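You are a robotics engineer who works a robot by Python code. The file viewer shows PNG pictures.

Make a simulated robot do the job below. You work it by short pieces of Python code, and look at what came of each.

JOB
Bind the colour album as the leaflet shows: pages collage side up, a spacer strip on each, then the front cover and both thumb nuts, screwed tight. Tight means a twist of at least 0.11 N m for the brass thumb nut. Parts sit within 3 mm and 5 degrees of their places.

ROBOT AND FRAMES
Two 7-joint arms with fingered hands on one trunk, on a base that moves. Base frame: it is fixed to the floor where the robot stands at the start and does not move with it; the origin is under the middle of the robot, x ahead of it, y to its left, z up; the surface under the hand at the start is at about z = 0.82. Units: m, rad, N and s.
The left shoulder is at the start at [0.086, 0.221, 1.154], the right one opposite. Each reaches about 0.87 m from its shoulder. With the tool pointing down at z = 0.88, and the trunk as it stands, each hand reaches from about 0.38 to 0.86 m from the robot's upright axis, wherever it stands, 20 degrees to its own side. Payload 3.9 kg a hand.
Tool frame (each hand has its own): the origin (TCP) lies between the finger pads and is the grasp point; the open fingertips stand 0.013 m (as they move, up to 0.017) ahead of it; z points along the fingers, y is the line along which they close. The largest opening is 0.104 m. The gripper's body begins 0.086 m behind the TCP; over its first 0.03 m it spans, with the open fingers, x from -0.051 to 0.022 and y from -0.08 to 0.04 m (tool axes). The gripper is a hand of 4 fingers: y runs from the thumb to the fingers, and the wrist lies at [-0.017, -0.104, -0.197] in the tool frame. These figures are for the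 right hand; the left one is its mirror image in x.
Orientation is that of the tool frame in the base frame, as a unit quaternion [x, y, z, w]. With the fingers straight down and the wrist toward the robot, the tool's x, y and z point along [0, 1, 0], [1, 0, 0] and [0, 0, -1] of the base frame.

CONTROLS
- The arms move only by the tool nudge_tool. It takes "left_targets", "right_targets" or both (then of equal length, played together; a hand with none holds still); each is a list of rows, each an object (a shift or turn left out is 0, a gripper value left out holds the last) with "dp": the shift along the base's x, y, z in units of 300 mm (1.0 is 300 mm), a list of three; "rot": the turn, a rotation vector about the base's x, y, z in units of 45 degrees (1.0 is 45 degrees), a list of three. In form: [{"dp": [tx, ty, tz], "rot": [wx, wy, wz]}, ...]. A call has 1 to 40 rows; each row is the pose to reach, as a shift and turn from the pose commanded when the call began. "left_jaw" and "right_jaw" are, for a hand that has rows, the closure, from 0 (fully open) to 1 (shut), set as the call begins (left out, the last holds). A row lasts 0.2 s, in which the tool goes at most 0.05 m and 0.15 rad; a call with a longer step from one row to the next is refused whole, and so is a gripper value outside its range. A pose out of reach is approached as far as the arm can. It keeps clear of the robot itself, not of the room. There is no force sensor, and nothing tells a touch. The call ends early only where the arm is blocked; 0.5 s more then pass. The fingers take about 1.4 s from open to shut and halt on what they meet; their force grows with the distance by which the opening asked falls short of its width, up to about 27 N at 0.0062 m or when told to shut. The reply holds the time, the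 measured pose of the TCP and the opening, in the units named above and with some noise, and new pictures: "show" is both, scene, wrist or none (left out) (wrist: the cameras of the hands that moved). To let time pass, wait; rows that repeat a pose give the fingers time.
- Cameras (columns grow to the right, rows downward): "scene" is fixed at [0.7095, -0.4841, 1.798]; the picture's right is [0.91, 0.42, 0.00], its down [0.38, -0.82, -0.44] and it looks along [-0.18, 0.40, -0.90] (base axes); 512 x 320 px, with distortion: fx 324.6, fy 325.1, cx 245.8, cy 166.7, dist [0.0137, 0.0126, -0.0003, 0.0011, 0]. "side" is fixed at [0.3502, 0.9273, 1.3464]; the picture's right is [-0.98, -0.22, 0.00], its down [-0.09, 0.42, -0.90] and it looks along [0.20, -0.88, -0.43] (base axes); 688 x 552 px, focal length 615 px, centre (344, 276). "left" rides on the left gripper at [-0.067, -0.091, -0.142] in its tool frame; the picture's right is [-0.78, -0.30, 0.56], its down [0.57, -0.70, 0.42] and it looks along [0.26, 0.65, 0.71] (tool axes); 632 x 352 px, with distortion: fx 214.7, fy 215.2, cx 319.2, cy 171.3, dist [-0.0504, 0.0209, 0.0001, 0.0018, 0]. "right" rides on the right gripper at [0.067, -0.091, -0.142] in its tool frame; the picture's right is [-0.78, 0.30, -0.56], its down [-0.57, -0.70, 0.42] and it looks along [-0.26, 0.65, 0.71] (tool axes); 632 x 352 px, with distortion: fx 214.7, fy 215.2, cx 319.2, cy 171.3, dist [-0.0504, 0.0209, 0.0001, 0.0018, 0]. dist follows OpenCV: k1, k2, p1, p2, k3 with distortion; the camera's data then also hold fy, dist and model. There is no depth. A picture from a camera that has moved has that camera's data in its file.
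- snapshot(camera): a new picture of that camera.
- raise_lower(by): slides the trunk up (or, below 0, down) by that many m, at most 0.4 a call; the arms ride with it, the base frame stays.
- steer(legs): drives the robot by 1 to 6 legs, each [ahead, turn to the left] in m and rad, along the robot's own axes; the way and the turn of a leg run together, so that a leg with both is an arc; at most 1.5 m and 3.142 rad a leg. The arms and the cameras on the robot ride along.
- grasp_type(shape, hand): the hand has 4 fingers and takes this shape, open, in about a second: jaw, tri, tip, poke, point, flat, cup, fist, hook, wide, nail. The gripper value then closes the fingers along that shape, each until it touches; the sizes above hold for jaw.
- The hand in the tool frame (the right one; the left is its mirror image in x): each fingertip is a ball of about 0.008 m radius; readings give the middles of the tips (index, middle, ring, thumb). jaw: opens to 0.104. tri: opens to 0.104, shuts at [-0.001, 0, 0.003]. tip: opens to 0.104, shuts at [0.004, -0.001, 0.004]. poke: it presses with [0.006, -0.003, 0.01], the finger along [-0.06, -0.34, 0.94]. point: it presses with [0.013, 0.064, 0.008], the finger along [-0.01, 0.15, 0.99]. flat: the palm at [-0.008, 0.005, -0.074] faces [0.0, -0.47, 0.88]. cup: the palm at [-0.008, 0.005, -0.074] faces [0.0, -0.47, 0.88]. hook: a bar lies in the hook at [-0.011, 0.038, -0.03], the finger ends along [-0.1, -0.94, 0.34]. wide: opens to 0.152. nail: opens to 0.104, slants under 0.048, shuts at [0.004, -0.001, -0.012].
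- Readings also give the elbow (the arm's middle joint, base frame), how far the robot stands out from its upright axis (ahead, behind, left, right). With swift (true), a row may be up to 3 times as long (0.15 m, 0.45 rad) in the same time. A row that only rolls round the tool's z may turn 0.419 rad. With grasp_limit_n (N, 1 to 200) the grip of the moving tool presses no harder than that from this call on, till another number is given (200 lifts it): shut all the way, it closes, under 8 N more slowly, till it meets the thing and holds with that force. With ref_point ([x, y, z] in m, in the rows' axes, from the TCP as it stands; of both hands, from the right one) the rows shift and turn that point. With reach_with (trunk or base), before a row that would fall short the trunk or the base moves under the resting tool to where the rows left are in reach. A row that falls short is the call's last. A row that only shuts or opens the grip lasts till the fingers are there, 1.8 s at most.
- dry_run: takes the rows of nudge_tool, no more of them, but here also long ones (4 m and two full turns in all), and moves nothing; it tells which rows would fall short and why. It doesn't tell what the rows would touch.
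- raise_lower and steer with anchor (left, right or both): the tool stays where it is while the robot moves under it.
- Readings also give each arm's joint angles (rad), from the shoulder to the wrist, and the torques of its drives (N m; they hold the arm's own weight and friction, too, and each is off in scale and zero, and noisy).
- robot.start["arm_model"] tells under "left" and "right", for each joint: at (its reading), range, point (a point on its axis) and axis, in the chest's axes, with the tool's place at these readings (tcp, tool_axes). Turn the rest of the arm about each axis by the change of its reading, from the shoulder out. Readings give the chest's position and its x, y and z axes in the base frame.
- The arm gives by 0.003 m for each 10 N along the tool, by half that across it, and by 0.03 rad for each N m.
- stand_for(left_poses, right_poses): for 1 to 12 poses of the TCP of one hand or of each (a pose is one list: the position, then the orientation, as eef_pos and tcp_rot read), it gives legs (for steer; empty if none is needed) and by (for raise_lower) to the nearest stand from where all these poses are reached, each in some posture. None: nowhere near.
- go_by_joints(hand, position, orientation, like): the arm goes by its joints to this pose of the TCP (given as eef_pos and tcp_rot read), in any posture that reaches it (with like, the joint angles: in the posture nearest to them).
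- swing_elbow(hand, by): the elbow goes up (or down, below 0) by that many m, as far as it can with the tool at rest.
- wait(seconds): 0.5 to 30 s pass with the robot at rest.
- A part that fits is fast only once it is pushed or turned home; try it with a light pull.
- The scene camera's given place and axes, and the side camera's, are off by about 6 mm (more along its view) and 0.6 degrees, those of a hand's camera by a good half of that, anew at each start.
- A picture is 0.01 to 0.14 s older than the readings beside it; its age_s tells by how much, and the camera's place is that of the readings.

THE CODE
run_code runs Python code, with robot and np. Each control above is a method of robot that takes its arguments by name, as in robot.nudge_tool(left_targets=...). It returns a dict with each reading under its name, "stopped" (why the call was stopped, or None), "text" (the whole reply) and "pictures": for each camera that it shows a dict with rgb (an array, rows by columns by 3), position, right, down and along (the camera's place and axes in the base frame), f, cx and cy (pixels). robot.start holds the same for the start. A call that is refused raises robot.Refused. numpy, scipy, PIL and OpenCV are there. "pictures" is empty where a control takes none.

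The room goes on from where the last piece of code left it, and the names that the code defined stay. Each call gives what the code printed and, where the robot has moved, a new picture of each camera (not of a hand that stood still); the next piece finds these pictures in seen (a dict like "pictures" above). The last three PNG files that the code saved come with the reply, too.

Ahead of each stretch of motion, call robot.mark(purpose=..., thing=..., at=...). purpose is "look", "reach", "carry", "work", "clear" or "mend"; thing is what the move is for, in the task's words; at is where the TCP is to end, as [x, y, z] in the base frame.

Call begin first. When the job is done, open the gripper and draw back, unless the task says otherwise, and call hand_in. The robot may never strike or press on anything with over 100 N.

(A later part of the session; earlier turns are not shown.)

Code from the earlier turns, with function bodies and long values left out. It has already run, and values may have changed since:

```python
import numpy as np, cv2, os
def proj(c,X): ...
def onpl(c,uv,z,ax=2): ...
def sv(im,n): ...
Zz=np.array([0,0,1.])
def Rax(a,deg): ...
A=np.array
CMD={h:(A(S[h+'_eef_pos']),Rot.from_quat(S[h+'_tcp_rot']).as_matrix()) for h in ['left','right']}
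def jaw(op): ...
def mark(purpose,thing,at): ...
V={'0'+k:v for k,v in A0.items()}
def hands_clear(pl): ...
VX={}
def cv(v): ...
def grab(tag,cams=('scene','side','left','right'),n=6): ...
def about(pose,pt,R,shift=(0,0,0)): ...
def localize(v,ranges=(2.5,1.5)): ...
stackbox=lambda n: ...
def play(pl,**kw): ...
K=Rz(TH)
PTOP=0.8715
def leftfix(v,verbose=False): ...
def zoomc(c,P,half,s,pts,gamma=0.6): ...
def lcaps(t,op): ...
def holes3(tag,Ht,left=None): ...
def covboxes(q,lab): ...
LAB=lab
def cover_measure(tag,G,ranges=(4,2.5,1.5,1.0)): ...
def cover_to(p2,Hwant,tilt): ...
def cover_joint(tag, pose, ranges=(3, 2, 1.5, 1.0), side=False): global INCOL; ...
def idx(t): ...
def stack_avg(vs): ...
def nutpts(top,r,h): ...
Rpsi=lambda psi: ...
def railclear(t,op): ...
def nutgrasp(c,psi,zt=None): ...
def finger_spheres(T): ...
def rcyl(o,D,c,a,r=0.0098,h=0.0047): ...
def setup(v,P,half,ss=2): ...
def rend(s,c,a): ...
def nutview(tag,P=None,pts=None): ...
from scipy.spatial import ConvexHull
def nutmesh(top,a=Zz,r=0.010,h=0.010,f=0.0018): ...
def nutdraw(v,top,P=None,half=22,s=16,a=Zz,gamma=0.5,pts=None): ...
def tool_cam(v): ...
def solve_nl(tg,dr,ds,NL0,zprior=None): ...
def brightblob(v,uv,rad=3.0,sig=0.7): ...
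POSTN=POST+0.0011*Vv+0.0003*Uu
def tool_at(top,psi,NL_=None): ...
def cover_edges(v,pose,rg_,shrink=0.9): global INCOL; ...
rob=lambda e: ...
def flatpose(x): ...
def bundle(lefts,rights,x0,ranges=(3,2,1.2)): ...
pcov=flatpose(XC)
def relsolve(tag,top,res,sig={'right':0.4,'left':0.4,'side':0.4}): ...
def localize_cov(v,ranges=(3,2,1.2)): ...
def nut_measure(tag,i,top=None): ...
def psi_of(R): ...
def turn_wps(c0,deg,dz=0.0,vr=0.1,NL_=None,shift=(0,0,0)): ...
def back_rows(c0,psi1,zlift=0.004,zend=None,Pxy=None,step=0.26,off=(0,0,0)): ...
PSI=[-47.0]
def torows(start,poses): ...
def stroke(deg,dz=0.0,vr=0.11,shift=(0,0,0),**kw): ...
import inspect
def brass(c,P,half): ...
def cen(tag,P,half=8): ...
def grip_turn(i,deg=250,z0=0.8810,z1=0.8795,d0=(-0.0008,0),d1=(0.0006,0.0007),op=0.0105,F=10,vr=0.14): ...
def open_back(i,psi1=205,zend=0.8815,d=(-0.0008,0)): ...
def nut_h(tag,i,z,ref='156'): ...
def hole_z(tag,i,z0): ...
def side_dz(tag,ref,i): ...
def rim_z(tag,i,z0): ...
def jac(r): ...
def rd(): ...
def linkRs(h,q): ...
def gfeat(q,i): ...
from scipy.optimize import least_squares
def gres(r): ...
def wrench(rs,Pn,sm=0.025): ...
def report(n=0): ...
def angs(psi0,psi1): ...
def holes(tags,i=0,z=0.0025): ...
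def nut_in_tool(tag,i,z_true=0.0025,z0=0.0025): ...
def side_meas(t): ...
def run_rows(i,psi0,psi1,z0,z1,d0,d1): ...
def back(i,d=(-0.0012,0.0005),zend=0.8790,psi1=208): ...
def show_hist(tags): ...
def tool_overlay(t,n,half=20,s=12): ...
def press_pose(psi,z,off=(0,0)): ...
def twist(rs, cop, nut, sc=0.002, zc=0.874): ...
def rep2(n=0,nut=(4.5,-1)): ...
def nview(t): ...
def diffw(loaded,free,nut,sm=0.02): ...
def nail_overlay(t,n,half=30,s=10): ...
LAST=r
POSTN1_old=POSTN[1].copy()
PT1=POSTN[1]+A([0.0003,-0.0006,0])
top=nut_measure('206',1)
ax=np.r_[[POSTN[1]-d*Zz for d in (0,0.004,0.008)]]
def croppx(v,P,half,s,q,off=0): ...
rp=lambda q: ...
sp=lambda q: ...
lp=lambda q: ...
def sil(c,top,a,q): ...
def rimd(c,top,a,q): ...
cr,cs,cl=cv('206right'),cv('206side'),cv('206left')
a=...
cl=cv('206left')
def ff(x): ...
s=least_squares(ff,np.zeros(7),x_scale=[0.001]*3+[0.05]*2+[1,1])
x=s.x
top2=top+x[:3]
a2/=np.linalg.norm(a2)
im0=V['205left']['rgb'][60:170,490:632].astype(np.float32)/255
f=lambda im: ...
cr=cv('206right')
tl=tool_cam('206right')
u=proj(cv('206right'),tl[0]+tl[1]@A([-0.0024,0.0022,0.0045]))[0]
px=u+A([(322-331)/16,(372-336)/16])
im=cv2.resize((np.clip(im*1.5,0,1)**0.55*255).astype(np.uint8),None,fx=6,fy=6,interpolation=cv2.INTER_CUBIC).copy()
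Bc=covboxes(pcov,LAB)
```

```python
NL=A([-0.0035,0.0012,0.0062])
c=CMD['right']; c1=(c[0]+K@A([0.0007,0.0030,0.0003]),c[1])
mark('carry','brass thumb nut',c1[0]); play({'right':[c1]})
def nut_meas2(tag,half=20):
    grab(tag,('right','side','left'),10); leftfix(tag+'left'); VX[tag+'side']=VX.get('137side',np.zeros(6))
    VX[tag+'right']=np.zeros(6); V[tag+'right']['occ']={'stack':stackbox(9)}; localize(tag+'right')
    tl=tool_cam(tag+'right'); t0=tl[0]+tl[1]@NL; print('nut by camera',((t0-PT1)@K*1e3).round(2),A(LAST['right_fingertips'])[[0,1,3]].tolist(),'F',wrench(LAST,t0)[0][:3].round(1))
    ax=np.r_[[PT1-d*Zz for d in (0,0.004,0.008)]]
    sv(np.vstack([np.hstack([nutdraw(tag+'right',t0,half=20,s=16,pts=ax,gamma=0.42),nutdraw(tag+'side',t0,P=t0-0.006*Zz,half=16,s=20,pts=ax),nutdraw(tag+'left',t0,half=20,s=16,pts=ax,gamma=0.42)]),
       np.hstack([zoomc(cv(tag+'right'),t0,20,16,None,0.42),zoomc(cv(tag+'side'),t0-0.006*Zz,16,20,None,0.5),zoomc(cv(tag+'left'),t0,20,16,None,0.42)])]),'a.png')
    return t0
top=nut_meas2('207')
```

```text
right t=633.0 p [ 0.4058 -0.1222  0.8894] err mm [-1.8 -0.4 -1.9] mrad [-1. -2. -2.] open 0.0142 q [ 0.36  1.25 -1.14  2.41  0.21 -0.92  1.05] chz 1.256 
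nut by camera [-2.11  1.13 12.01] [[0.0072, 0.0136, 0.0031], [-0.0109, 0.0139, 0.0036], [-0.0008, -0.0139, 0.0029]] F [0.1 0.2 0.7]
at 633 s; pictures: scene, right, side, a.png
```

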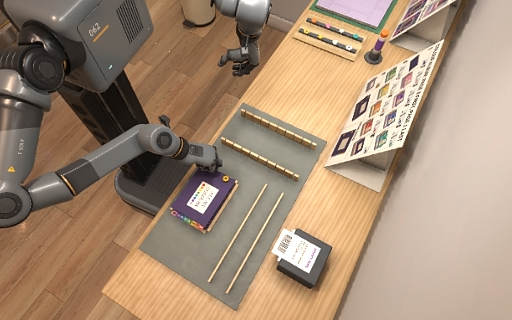

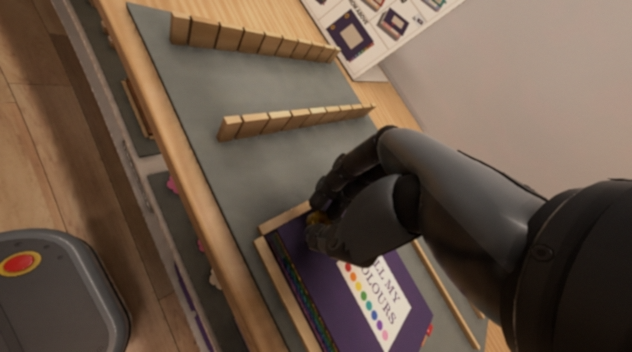

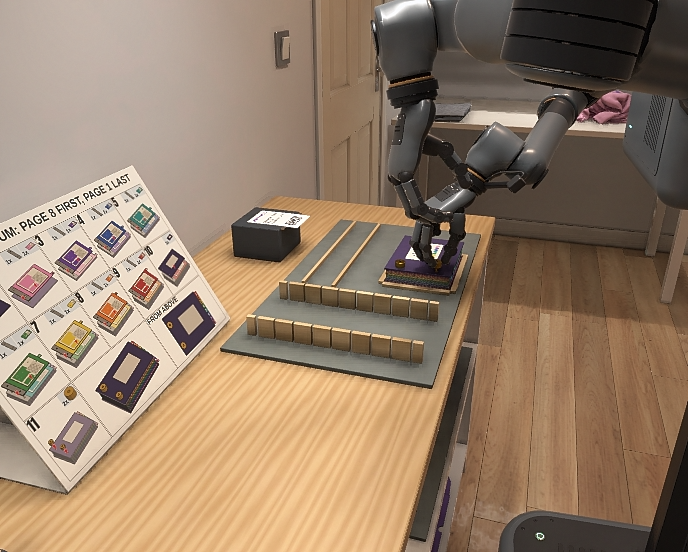

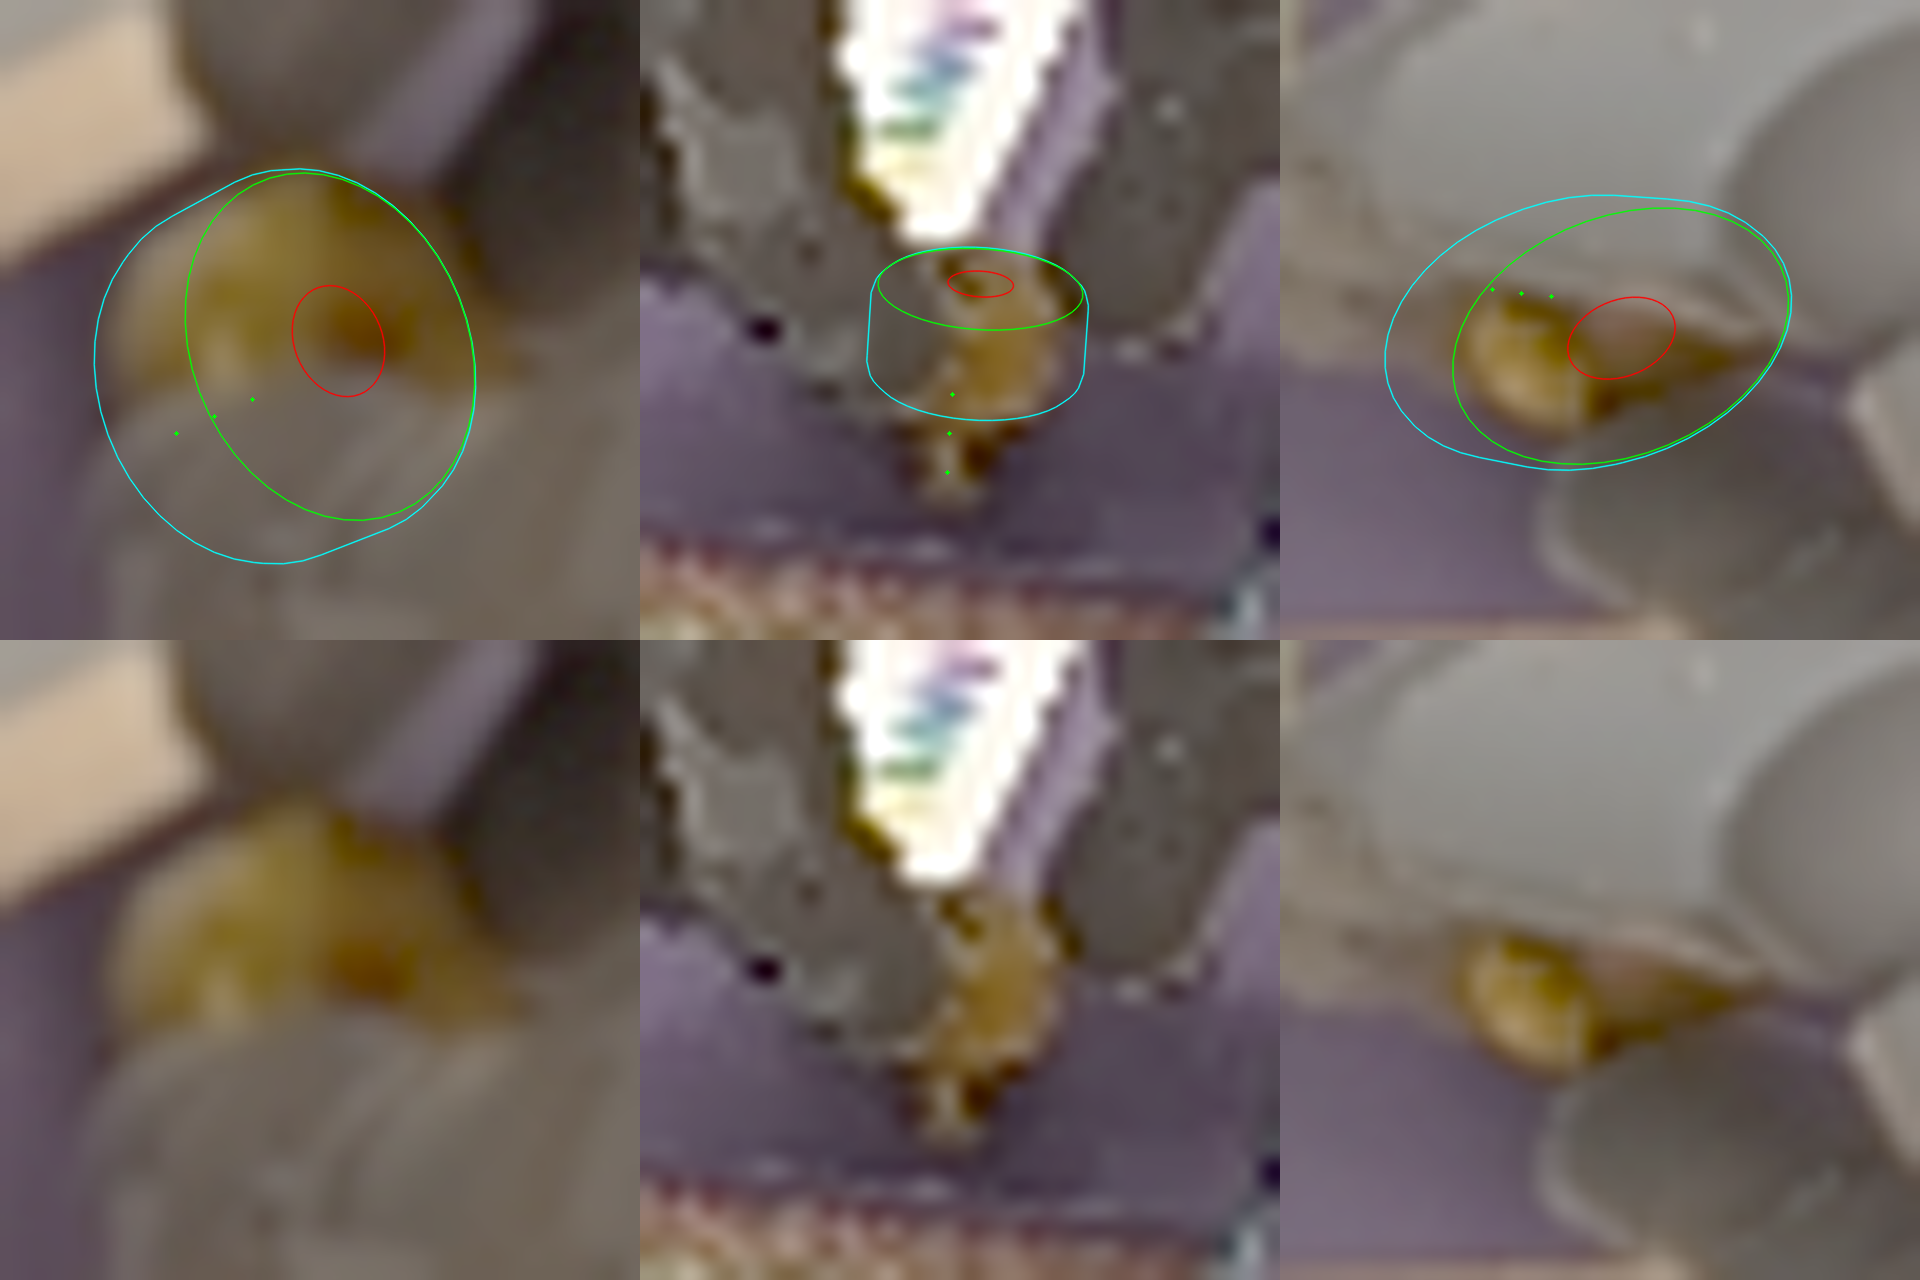

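```python
def nutfit(tag,P,fr,fs,fl,x0=None,sd=0.5):
    cr,cs,cl=cv(tag+'right'),cv(tag+'side'),cv(tag+'left')
    rp=lambda q:croppx(tag+'right',P,20,16,q); sp=lambda q:croppx(tag+'side',P-0.006*Zz,16,20,q,640)-A([0.05,0.9]); lp=lambda q:croppx(tag+'left',P,20,16,q,1280)-A([0.3,0.0])
    def part(c,t,a,f,cvt,sg,bl,d=0):
        r=[]
        if 'hole' in f: r+=list((proj(c,t)[0]-(cvt(f['hole'])-d))/(sg*1.3))
        r+=[(sil(c,t,a,cvt(q)-d)-bl)/sg for q in f.get('sil',[])]
        r+=[(rimd(c,t,a,cvt(q)-d)+0.5)/(sg*1.8) for q in f.get('rim',[])]
        return r
    def ff(x):
        t=P+x[:3]; a=A([x[3],x[4],1.]); a/=np.linalg.norm(a)
        return np.r_[part(cr,t,a,fr,rp,0.5,0.8,x[5:7]),part(cs,t,a,fs,sp,0.4,0.1),part(cl,t,a,fl,lp,0.7,0.3),x[3:5]/0.4,x[5:7]/sd,x[:3]/0.006]
    s=least_squares(ff,np.zeros(7),x_scale=[0.001]*3+[0.05]*2+[1,1],loss='soft_l1'); x=s.x; t=P+x[:3]; a=A([x[3],x[4],1.]); a/=np.linalg.norm(a)
    tl=tool_cam(tag+'right')
    print('top',((t-PT1)@K*1e3).round(2),'bottom',((t-0.010*a-PT1)@K*1e3).round(2),'tilt base',np.degrees(np.arctan(x[3:5])).round(1),'axis in tool',(tl[1].T@a).round(2),'top in tool',(tl[1].T@(t-tl[0])*1e3).round(1),x[5:].round(2)); print(s.fun.round(1)); print(np.sqrt(np.diag(np.linalg.inv(s.jac.T@s.jac))).round(4))
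    ax=np.r_[[PT1-d*Zz for d in (0,0.004,0.008)]]
    sv(np.hstack([nutdraw(tag+'right',t,P=P,half=20,s=16,pts=ax,gamma=0.42,a=a),nutdraw(tag+'side',t,P=P-0.006*Zz,half=16,s=20,pts=ax,a=a),nutdraw(tag+'left',t,P=P,half=20,s=16,pts=ax,gamma=0.42,a=a)]),'a.png')
    return t,a
tn,an=nutfit('207',top,dict(hole=(365,335),sil=[(108,350),(125,270),(180,215),(290,150),(525,375),(490,310)],rim=[(225,350)]),
 dict(hole=(962,283),sil=[(1062,350),(1040,400),(1000,428),(1005,248),(1048,285)]),dict(sil=[(1455,345),(1488,400),(1560,437),(1770,350)],rim=[(1510,325),(1575,395)]))
```

```text
top [ 0.74 -0.1  12.53] bottom [ 1.1  -0.57  2.55] tilt base [-1.8  2.9] axis in tool [ 0.06 -0.   -1.  ] top in tool [-6.1  2.9  5.7] [-1.61 -0.15]
[-0.1 -0.2  0.5  0.7 -0.2  0.6  0.9 -2.2 -0.2 -0.8  0.4  0.4 -0.5  0.5  0.8 -0.4 -2.5 -0.8  0.5 -1.9 -0.7 -0.8 -0.1  0.1 -3.2 -0.3  0.5 -0.2  0.1]
[0.0005 0.0006 0.0006 0.0846 0.0669 0.5824 0.5019]
at 633 s; pictures: a.png
```

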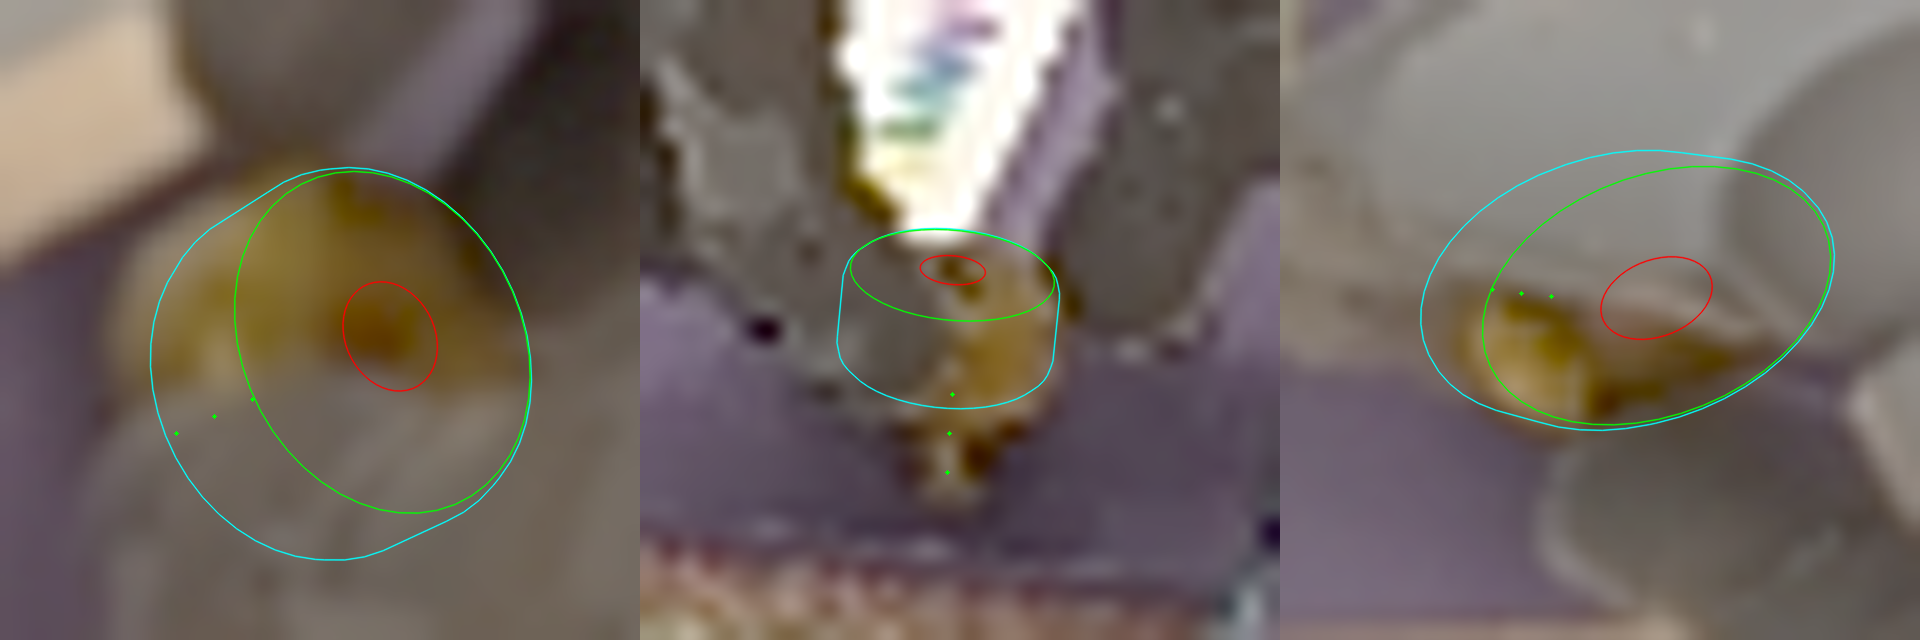

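```python
grab('208',('right','side','left'),24)
def crop(v,x0,y0,w,h,s,g=0.5,k=1.5):
    im=V[v]['rgb'][y0:y0+h,x0:x0+w].astype(np.float32)/255
    return cv2.resize((np.clip(im*k,0,1)**g*255).astype(np.uint8),None,fx=s,fy=s,interpolation=cv2.INTER_LANCZOS4)
def chroma(v,x0,y0,w,h,s):
    im=V[v]['rgb'][y0:y0+h,x0:x0+w].astype(np.float32)+4; c=((im[...,0]+im[...,1])/2-im[...,2])/im.sum(-1)
    c=cv2.resize(c,None,fx=s,fy=s,interpolation=cv2.INTER_LANCZOS4); return cv2.applyColorMap(np.clip((c+0.05)/0.42*255,0,255).astype(np.uint8),cv2.COLORMAP_VIRIDIS)[...,::-1]
r1=np.hstack([crop(t+'right',300,198,44,40,11) for t in ('148','204','206','208')])
r2=np.hstack([chroma(t+'right',300,198,44,40,11) for t in ('148','204','206','208')])
r3=np.hstack([crop('206side',426,250,22,20,22,0.6,1.2),crop('208side',426,250,22,20,22,0.6,1.2),chroma('206side',426,250,22,20,22),chroma('208side',426,250,22,20,22)])
sv(np.vstack([r1,r2,r3]),'a.png')
```

```text
at 633 s; pictures: a.png
```

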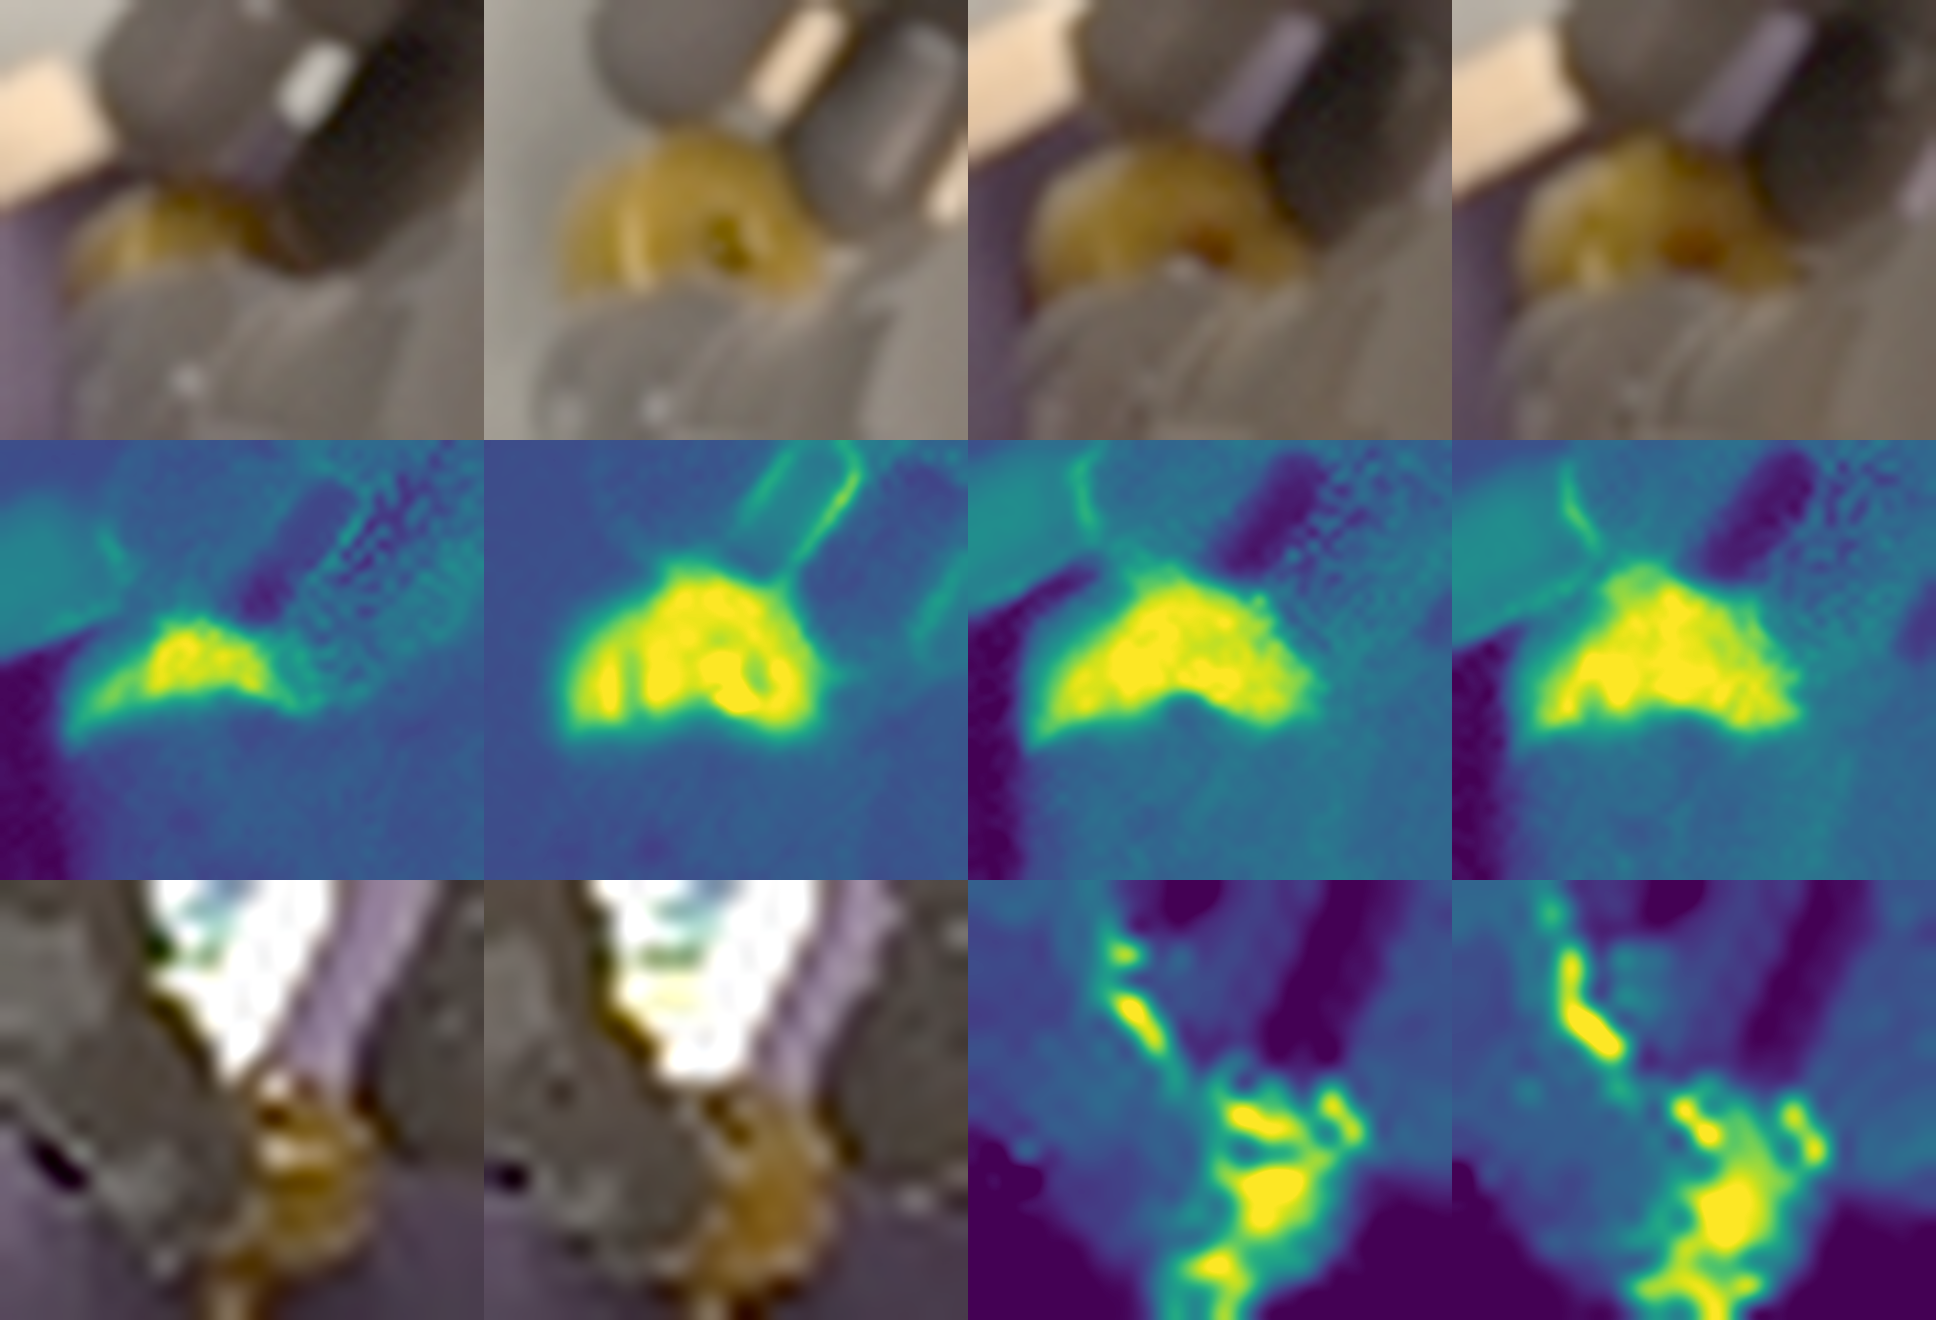

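```python
for t in ('206','207'):
    tl=tool_cam(t+'right'); print(t,proj(cv(t+'right'),tl[0]+tl[1]@NL),VX[t+'right'].round(4))
sv(np.hstack([crop(t+'right',300,198,44,40,14) for t in ('206','207','208')]),'b.png')
```

```text
206 [[321.7398 219.6608]] [-0.      0.     -0.0007  0.0005  0.0009  0.0005]
207 [[319.6463 220.7704]] [-0.0004 -0.     -0.0008  0.0003 -0.0002  0.0006]
at 633 s; pictures: b.png
```

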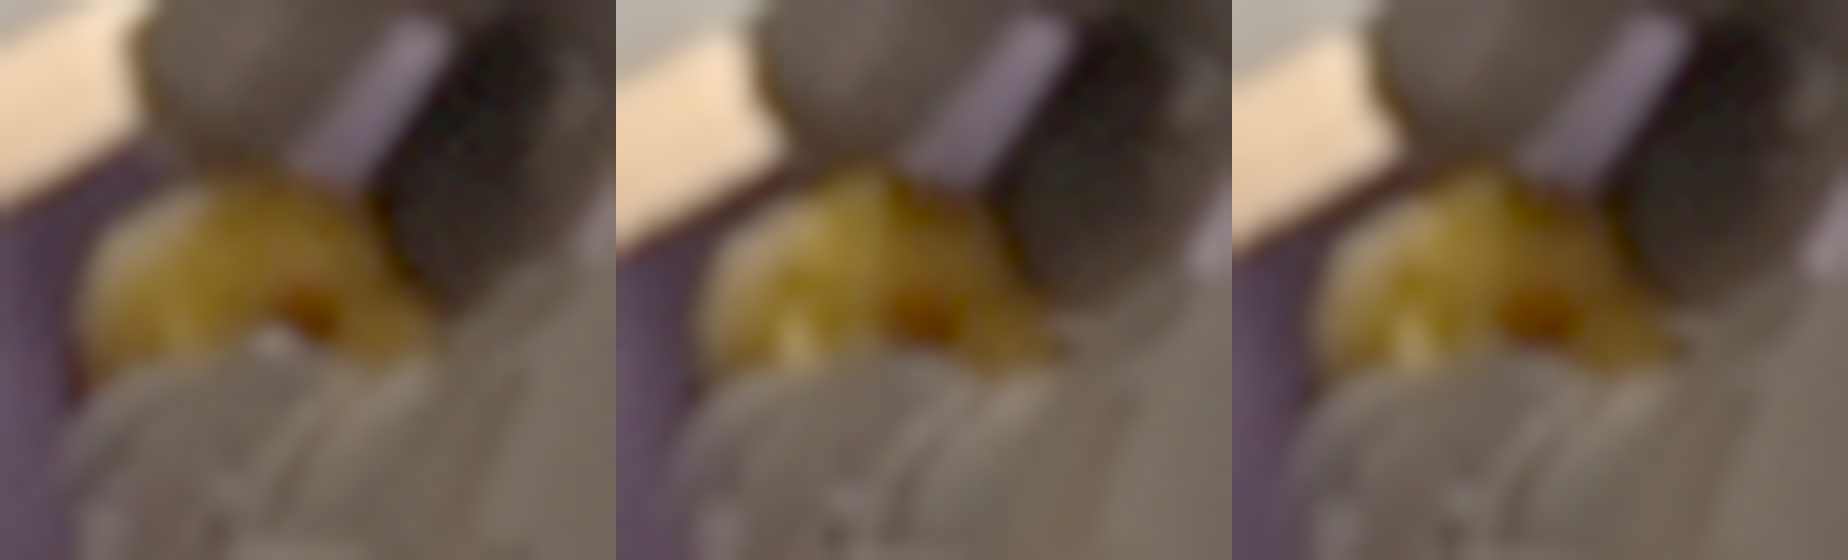

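```python
c=CMD['right']; d=K@A([-0.0002,0.0002,0])
rows=[(c[0]+d-z*Zz,c[1]) for z in (0.002,0.004,0.006,0.0075)]
mark('carry','brass thumb nut',rows[-1][0]); play({'right':rows})
top=nut_meas2('209')
```

```text
right t=634.3 p [ 0.4073 -0.1221  0.8852] err mm [-0.1 -0.5  1.4] mrad [ 1. -3. -2.] open 0.0106 q [ 0.35  1.24 -1.14  2.4   0.2  -0.91  1.04] chz 1.2568 
nut by camera [-0.64  1.08  7.23] [[0.0079, 0.0113, 0.0034], [-0.0115, 0.0118, 0.0037], [-0.0006, -0.0086, 0.0018]] F [-0.7  0.2 -2.6]
at 634 s; pictures: scene, right, side, a.png
```

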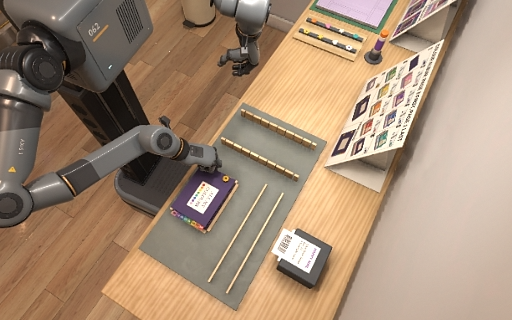

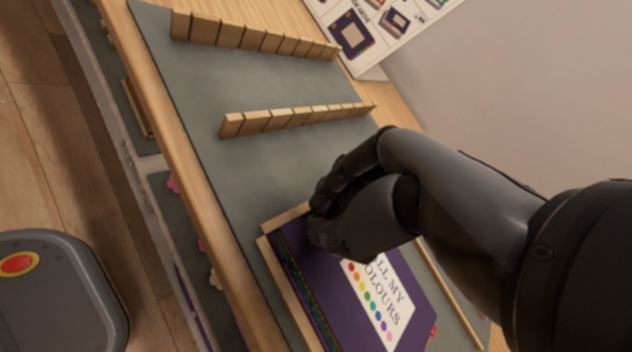

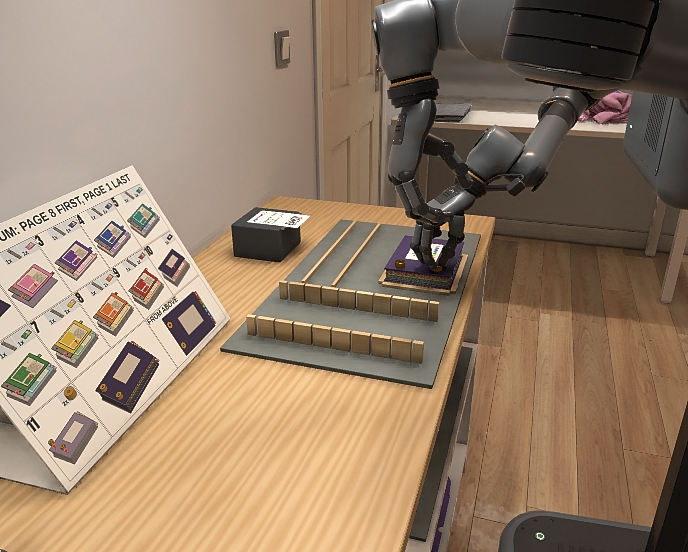

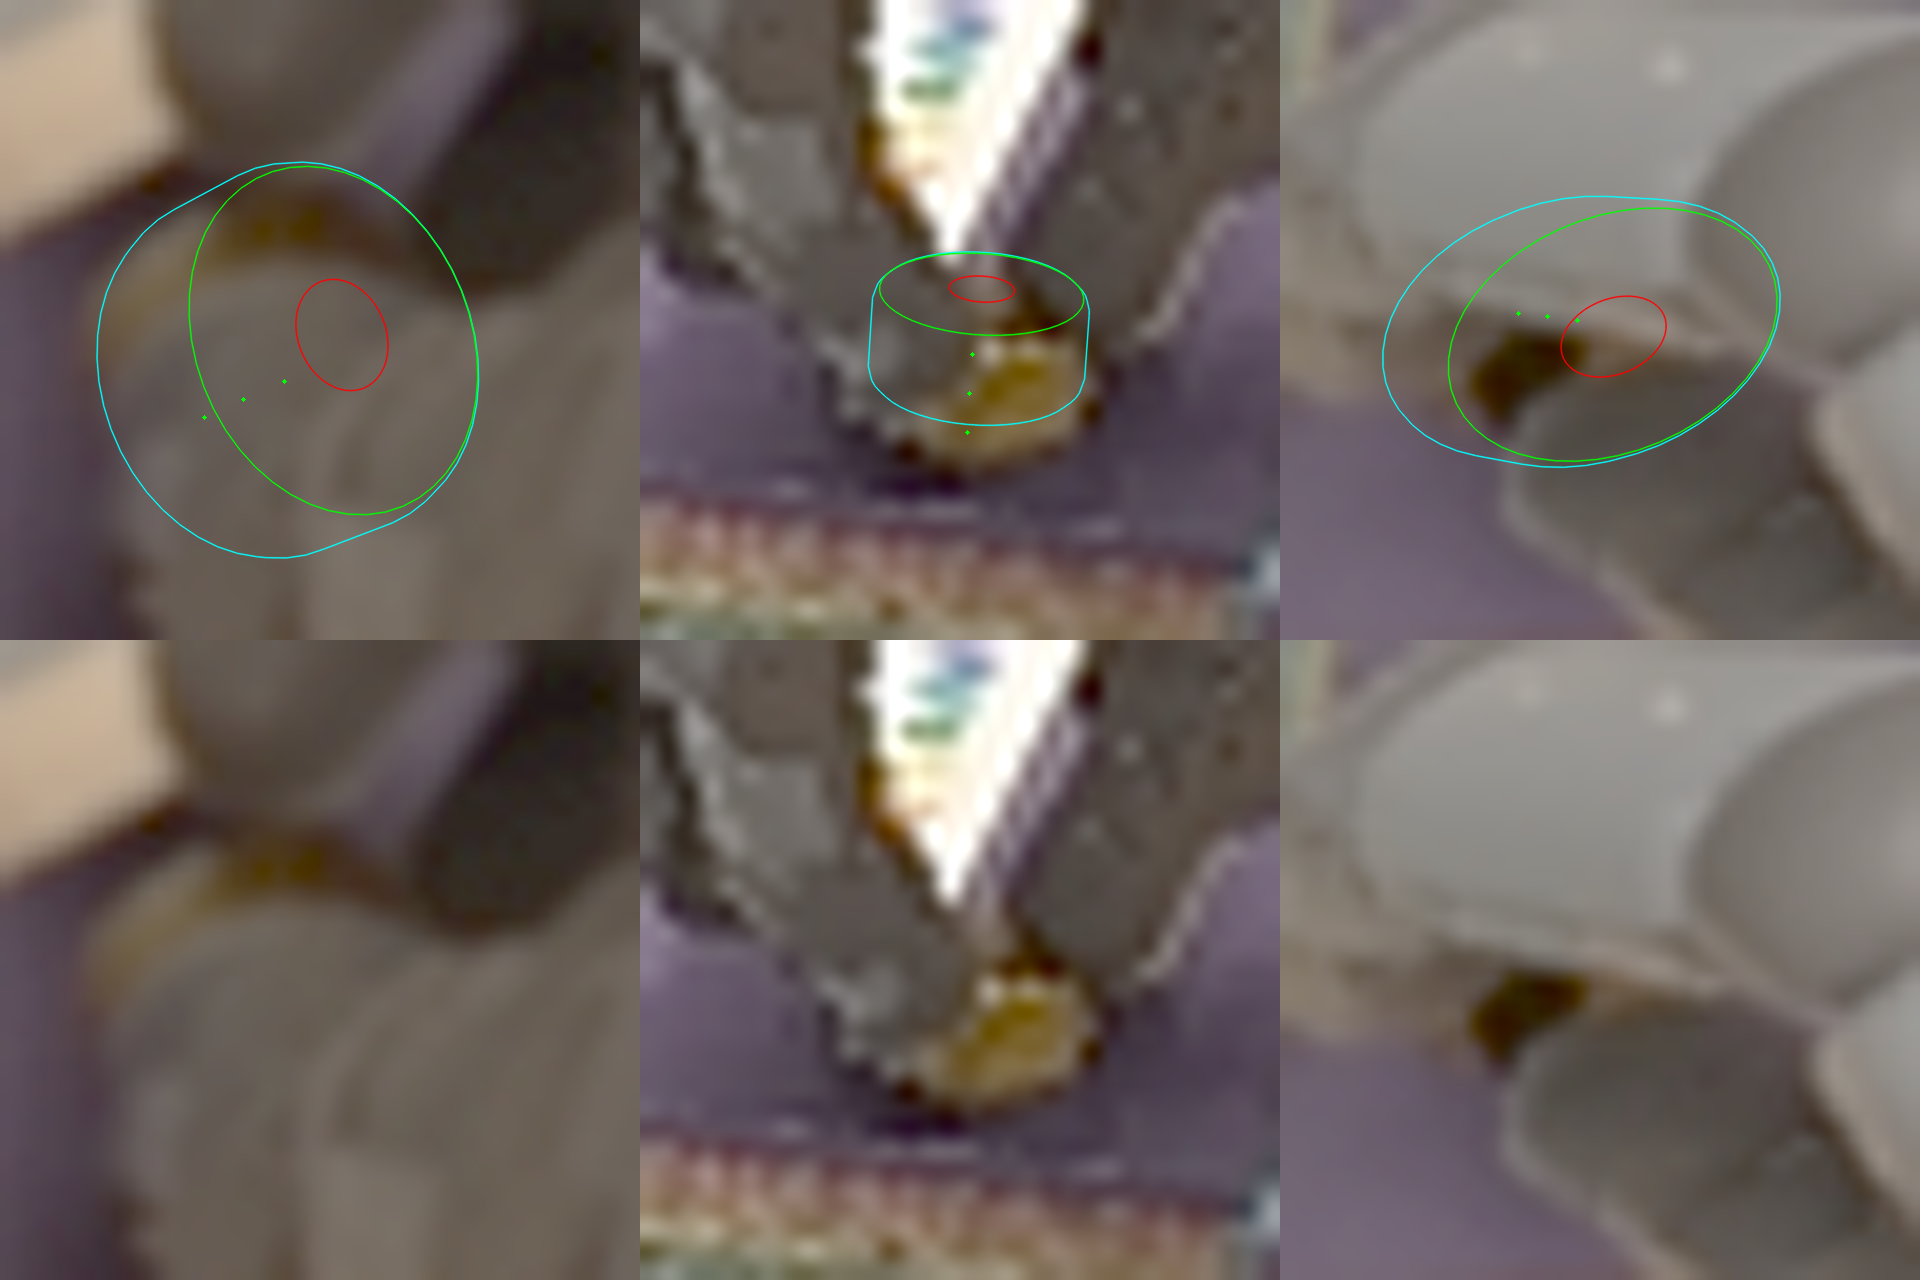

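```python
c0=CMD['right']; Pc=A([PT1[0]+0.0003,PT1[1]+0.0003,c0[0][2]]); print(c0[1].T@(Pc-c0[0])*1e3)
rows=[about(c0,Pc,Rax(Zz,-7.3*k),A([0,0,-0.0018])*min(k/3,1)) for k in range(1,11)]
print(robot.dry_run(right_targets=torows(CMD['right'],rows))['text'][:100])
mark('work','brass thumb nut',rows[-1][0]); play({'right':rows}); PSI[0]=28-73
report(0)
top=nut_meas2('210')
```

```text
[-4.6789  0.4341  0.    ]
every row is in reach
right fingertips at the last pose, as now bent (base frame): [[0.427, -0.125, 
right t=636.8 p [ 0.4133 -0.123   0.8839] err mm [ 0.3 -1.1  1.9] mrad [ 4. -5.  0.] open 0.0112 q [ 0.27  0.61 -1.07  2.18 -0.09 -1.98  1.88] chz 1.257 
636.8 z 0.8839 op 11.2 [[8.1, 13.7, 3.9], [-11.5, 11.8, 3.7], [-1.2, -11.0, 1.4]] F [ 1.4  2.6 -7.7] Mz -0.035
nut by camera [2.43 0.08 6.13] [[0.0081, 0.0137, 0.0039], [-0.0115, 0.0118, 0.0037], [-0.0012, -0.011, 0.0014]] F [ 1.4  2.6 -7.7]
at 637 s; pictures: scene, right, side, a.png
```

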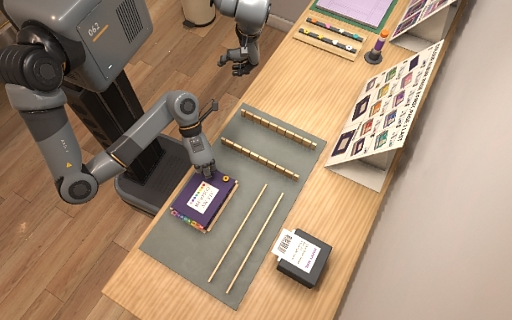

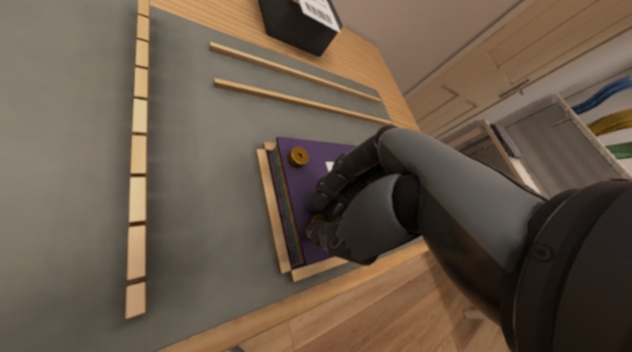

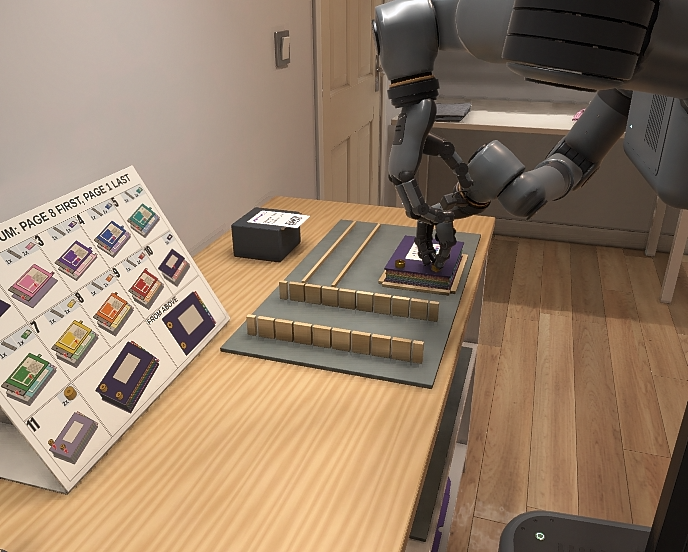

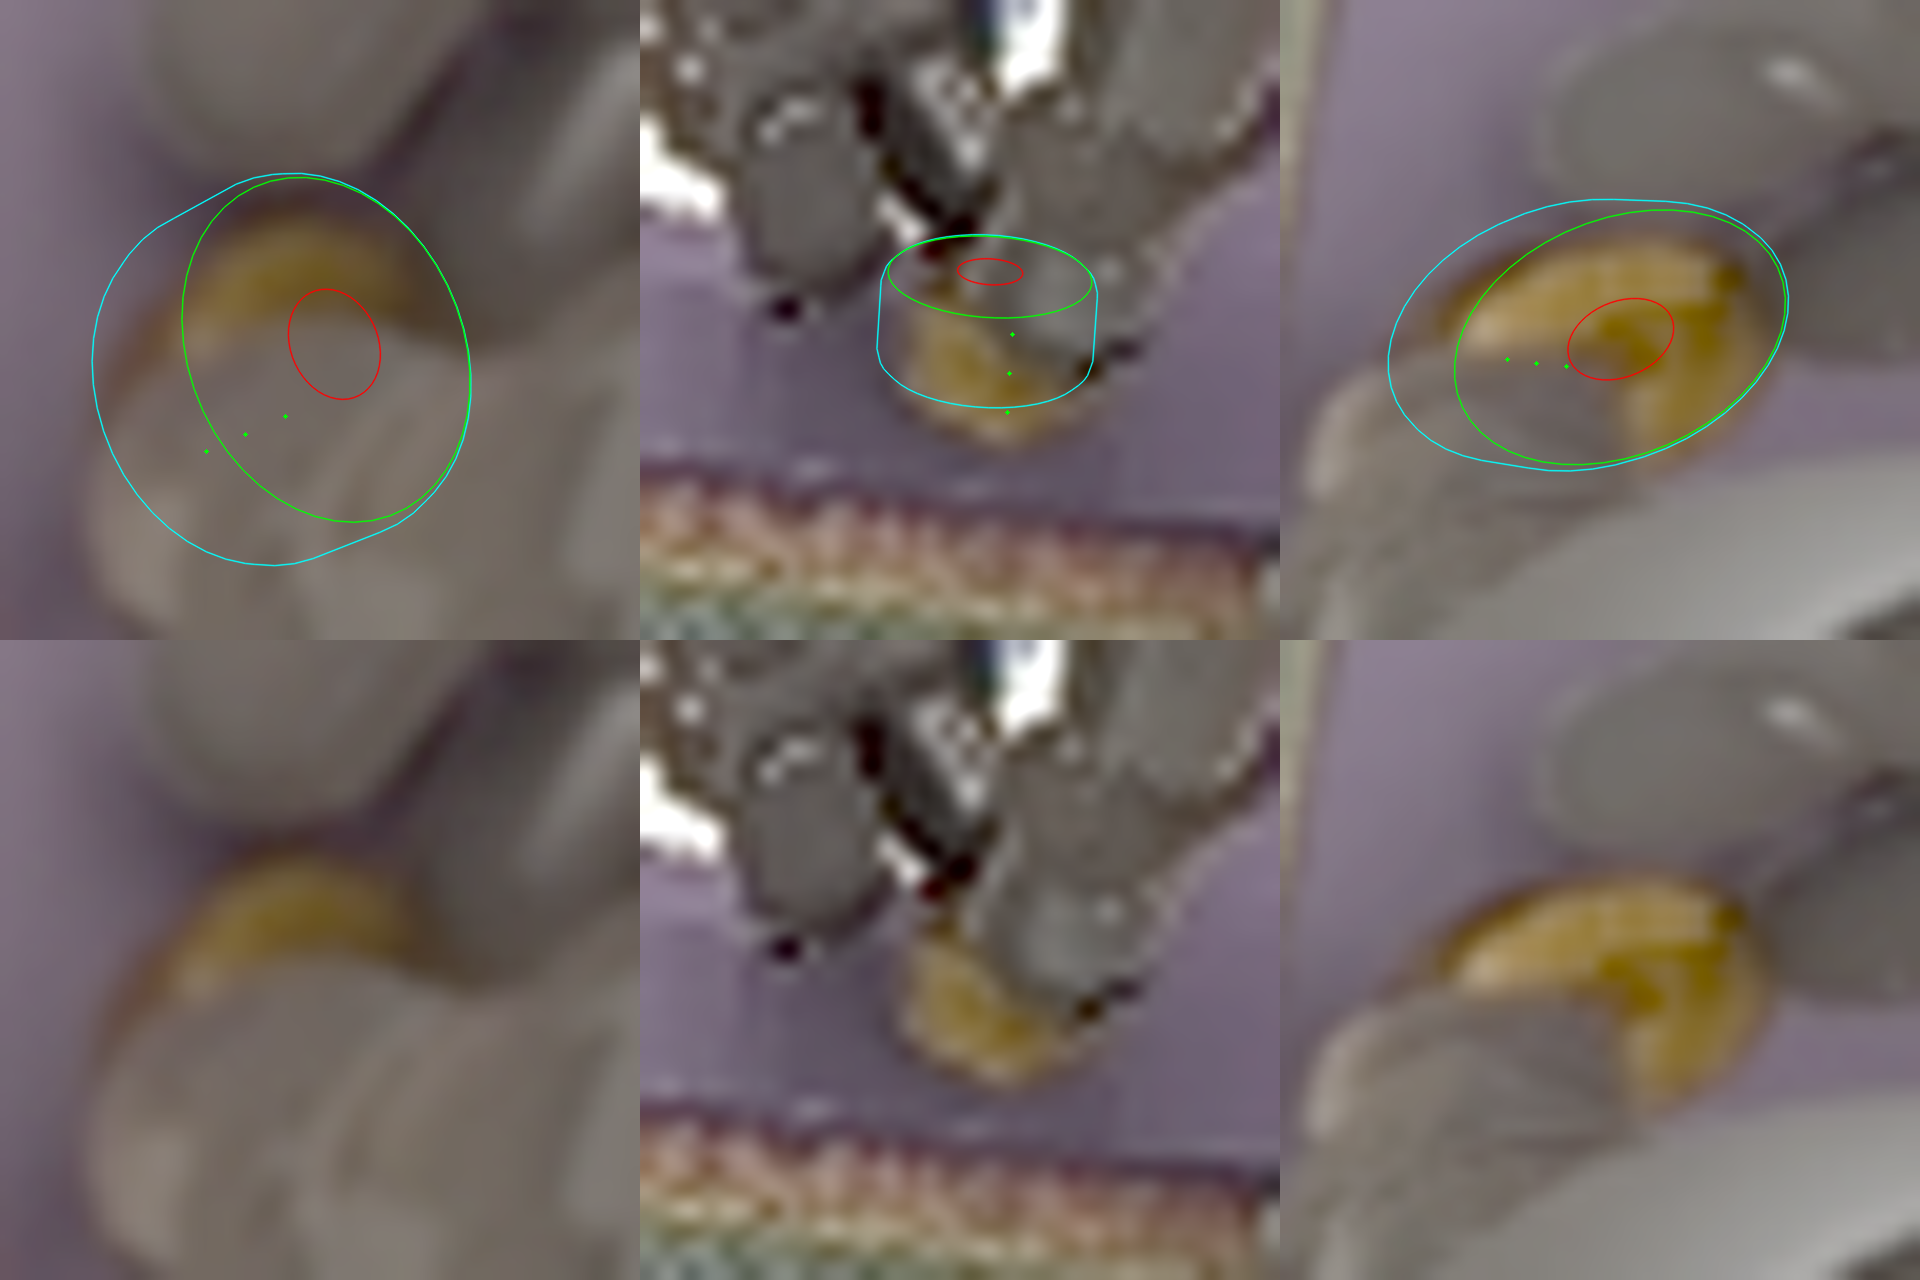

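```python
POSTN[1]=POSTN1_old.copy()
c0=CMD['right']; rows=back_rows(c0,208,0.005,0.8825,POSTN[1]+A([-0.0005,0.0002,0]),step=0.24)
print(robot.dry_run(right_targets=torows(CMD['right'],rows))['text'][:100],hands_clear({'right':rows}).min())
mark('reach','brass thumb nut',rows[-1][0]); play({'right':[(c0[0]+0.002*Zz,c0[1])]+rows},rjaw=jaw(0.038),grasp_limit_n=10); PSI[0]=208
def look1(tag,z,ref=None):
    grab(tag,('right','side'),16); print(localize_cov(tag+'right')); VX[tag+'side']=VX.get('137side',np.zeros(6))
    top=POSTN[1]+z*Zz; print('nut in tool',*nut_in_tool(tag,1,z,z)); ts=[tag] if ref is None else [ref,tag]
    sv(np.vstack([np.hstack([nutdraw(t+'side',top,P=POSTN[1],half=14,s=20) for t in ts]),np.hstack([nutdraw(t+'right',top,P=POSTN[1],half=20,s=14) for t in ts])]),'a.png')
look1('211',0.005)
```

```text
every row is in reach
right fingertips at the last pose, as now bent (base frame): [[0.403, -0.139,  0.09
right t=641.5 p [ 0.4109 -0.1252  0.8814] err mm [ 0.2 -0.  -1.1] mrad [-3. -1. -5.] open 0.0358 q [ 1.22  0.78 -1.51  1.84  1.79 -1.71 -2.32] chz 1.2578 
(327, 0.14, [-1.7, 1.3, -0.9, 3.1, 0.3, -1.7])
nut in tool [-2.3  3.5  4.3] (6.1, -0.11, 2.32, 10)
at 641 s; pictures: scene, right, side, a.png
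```

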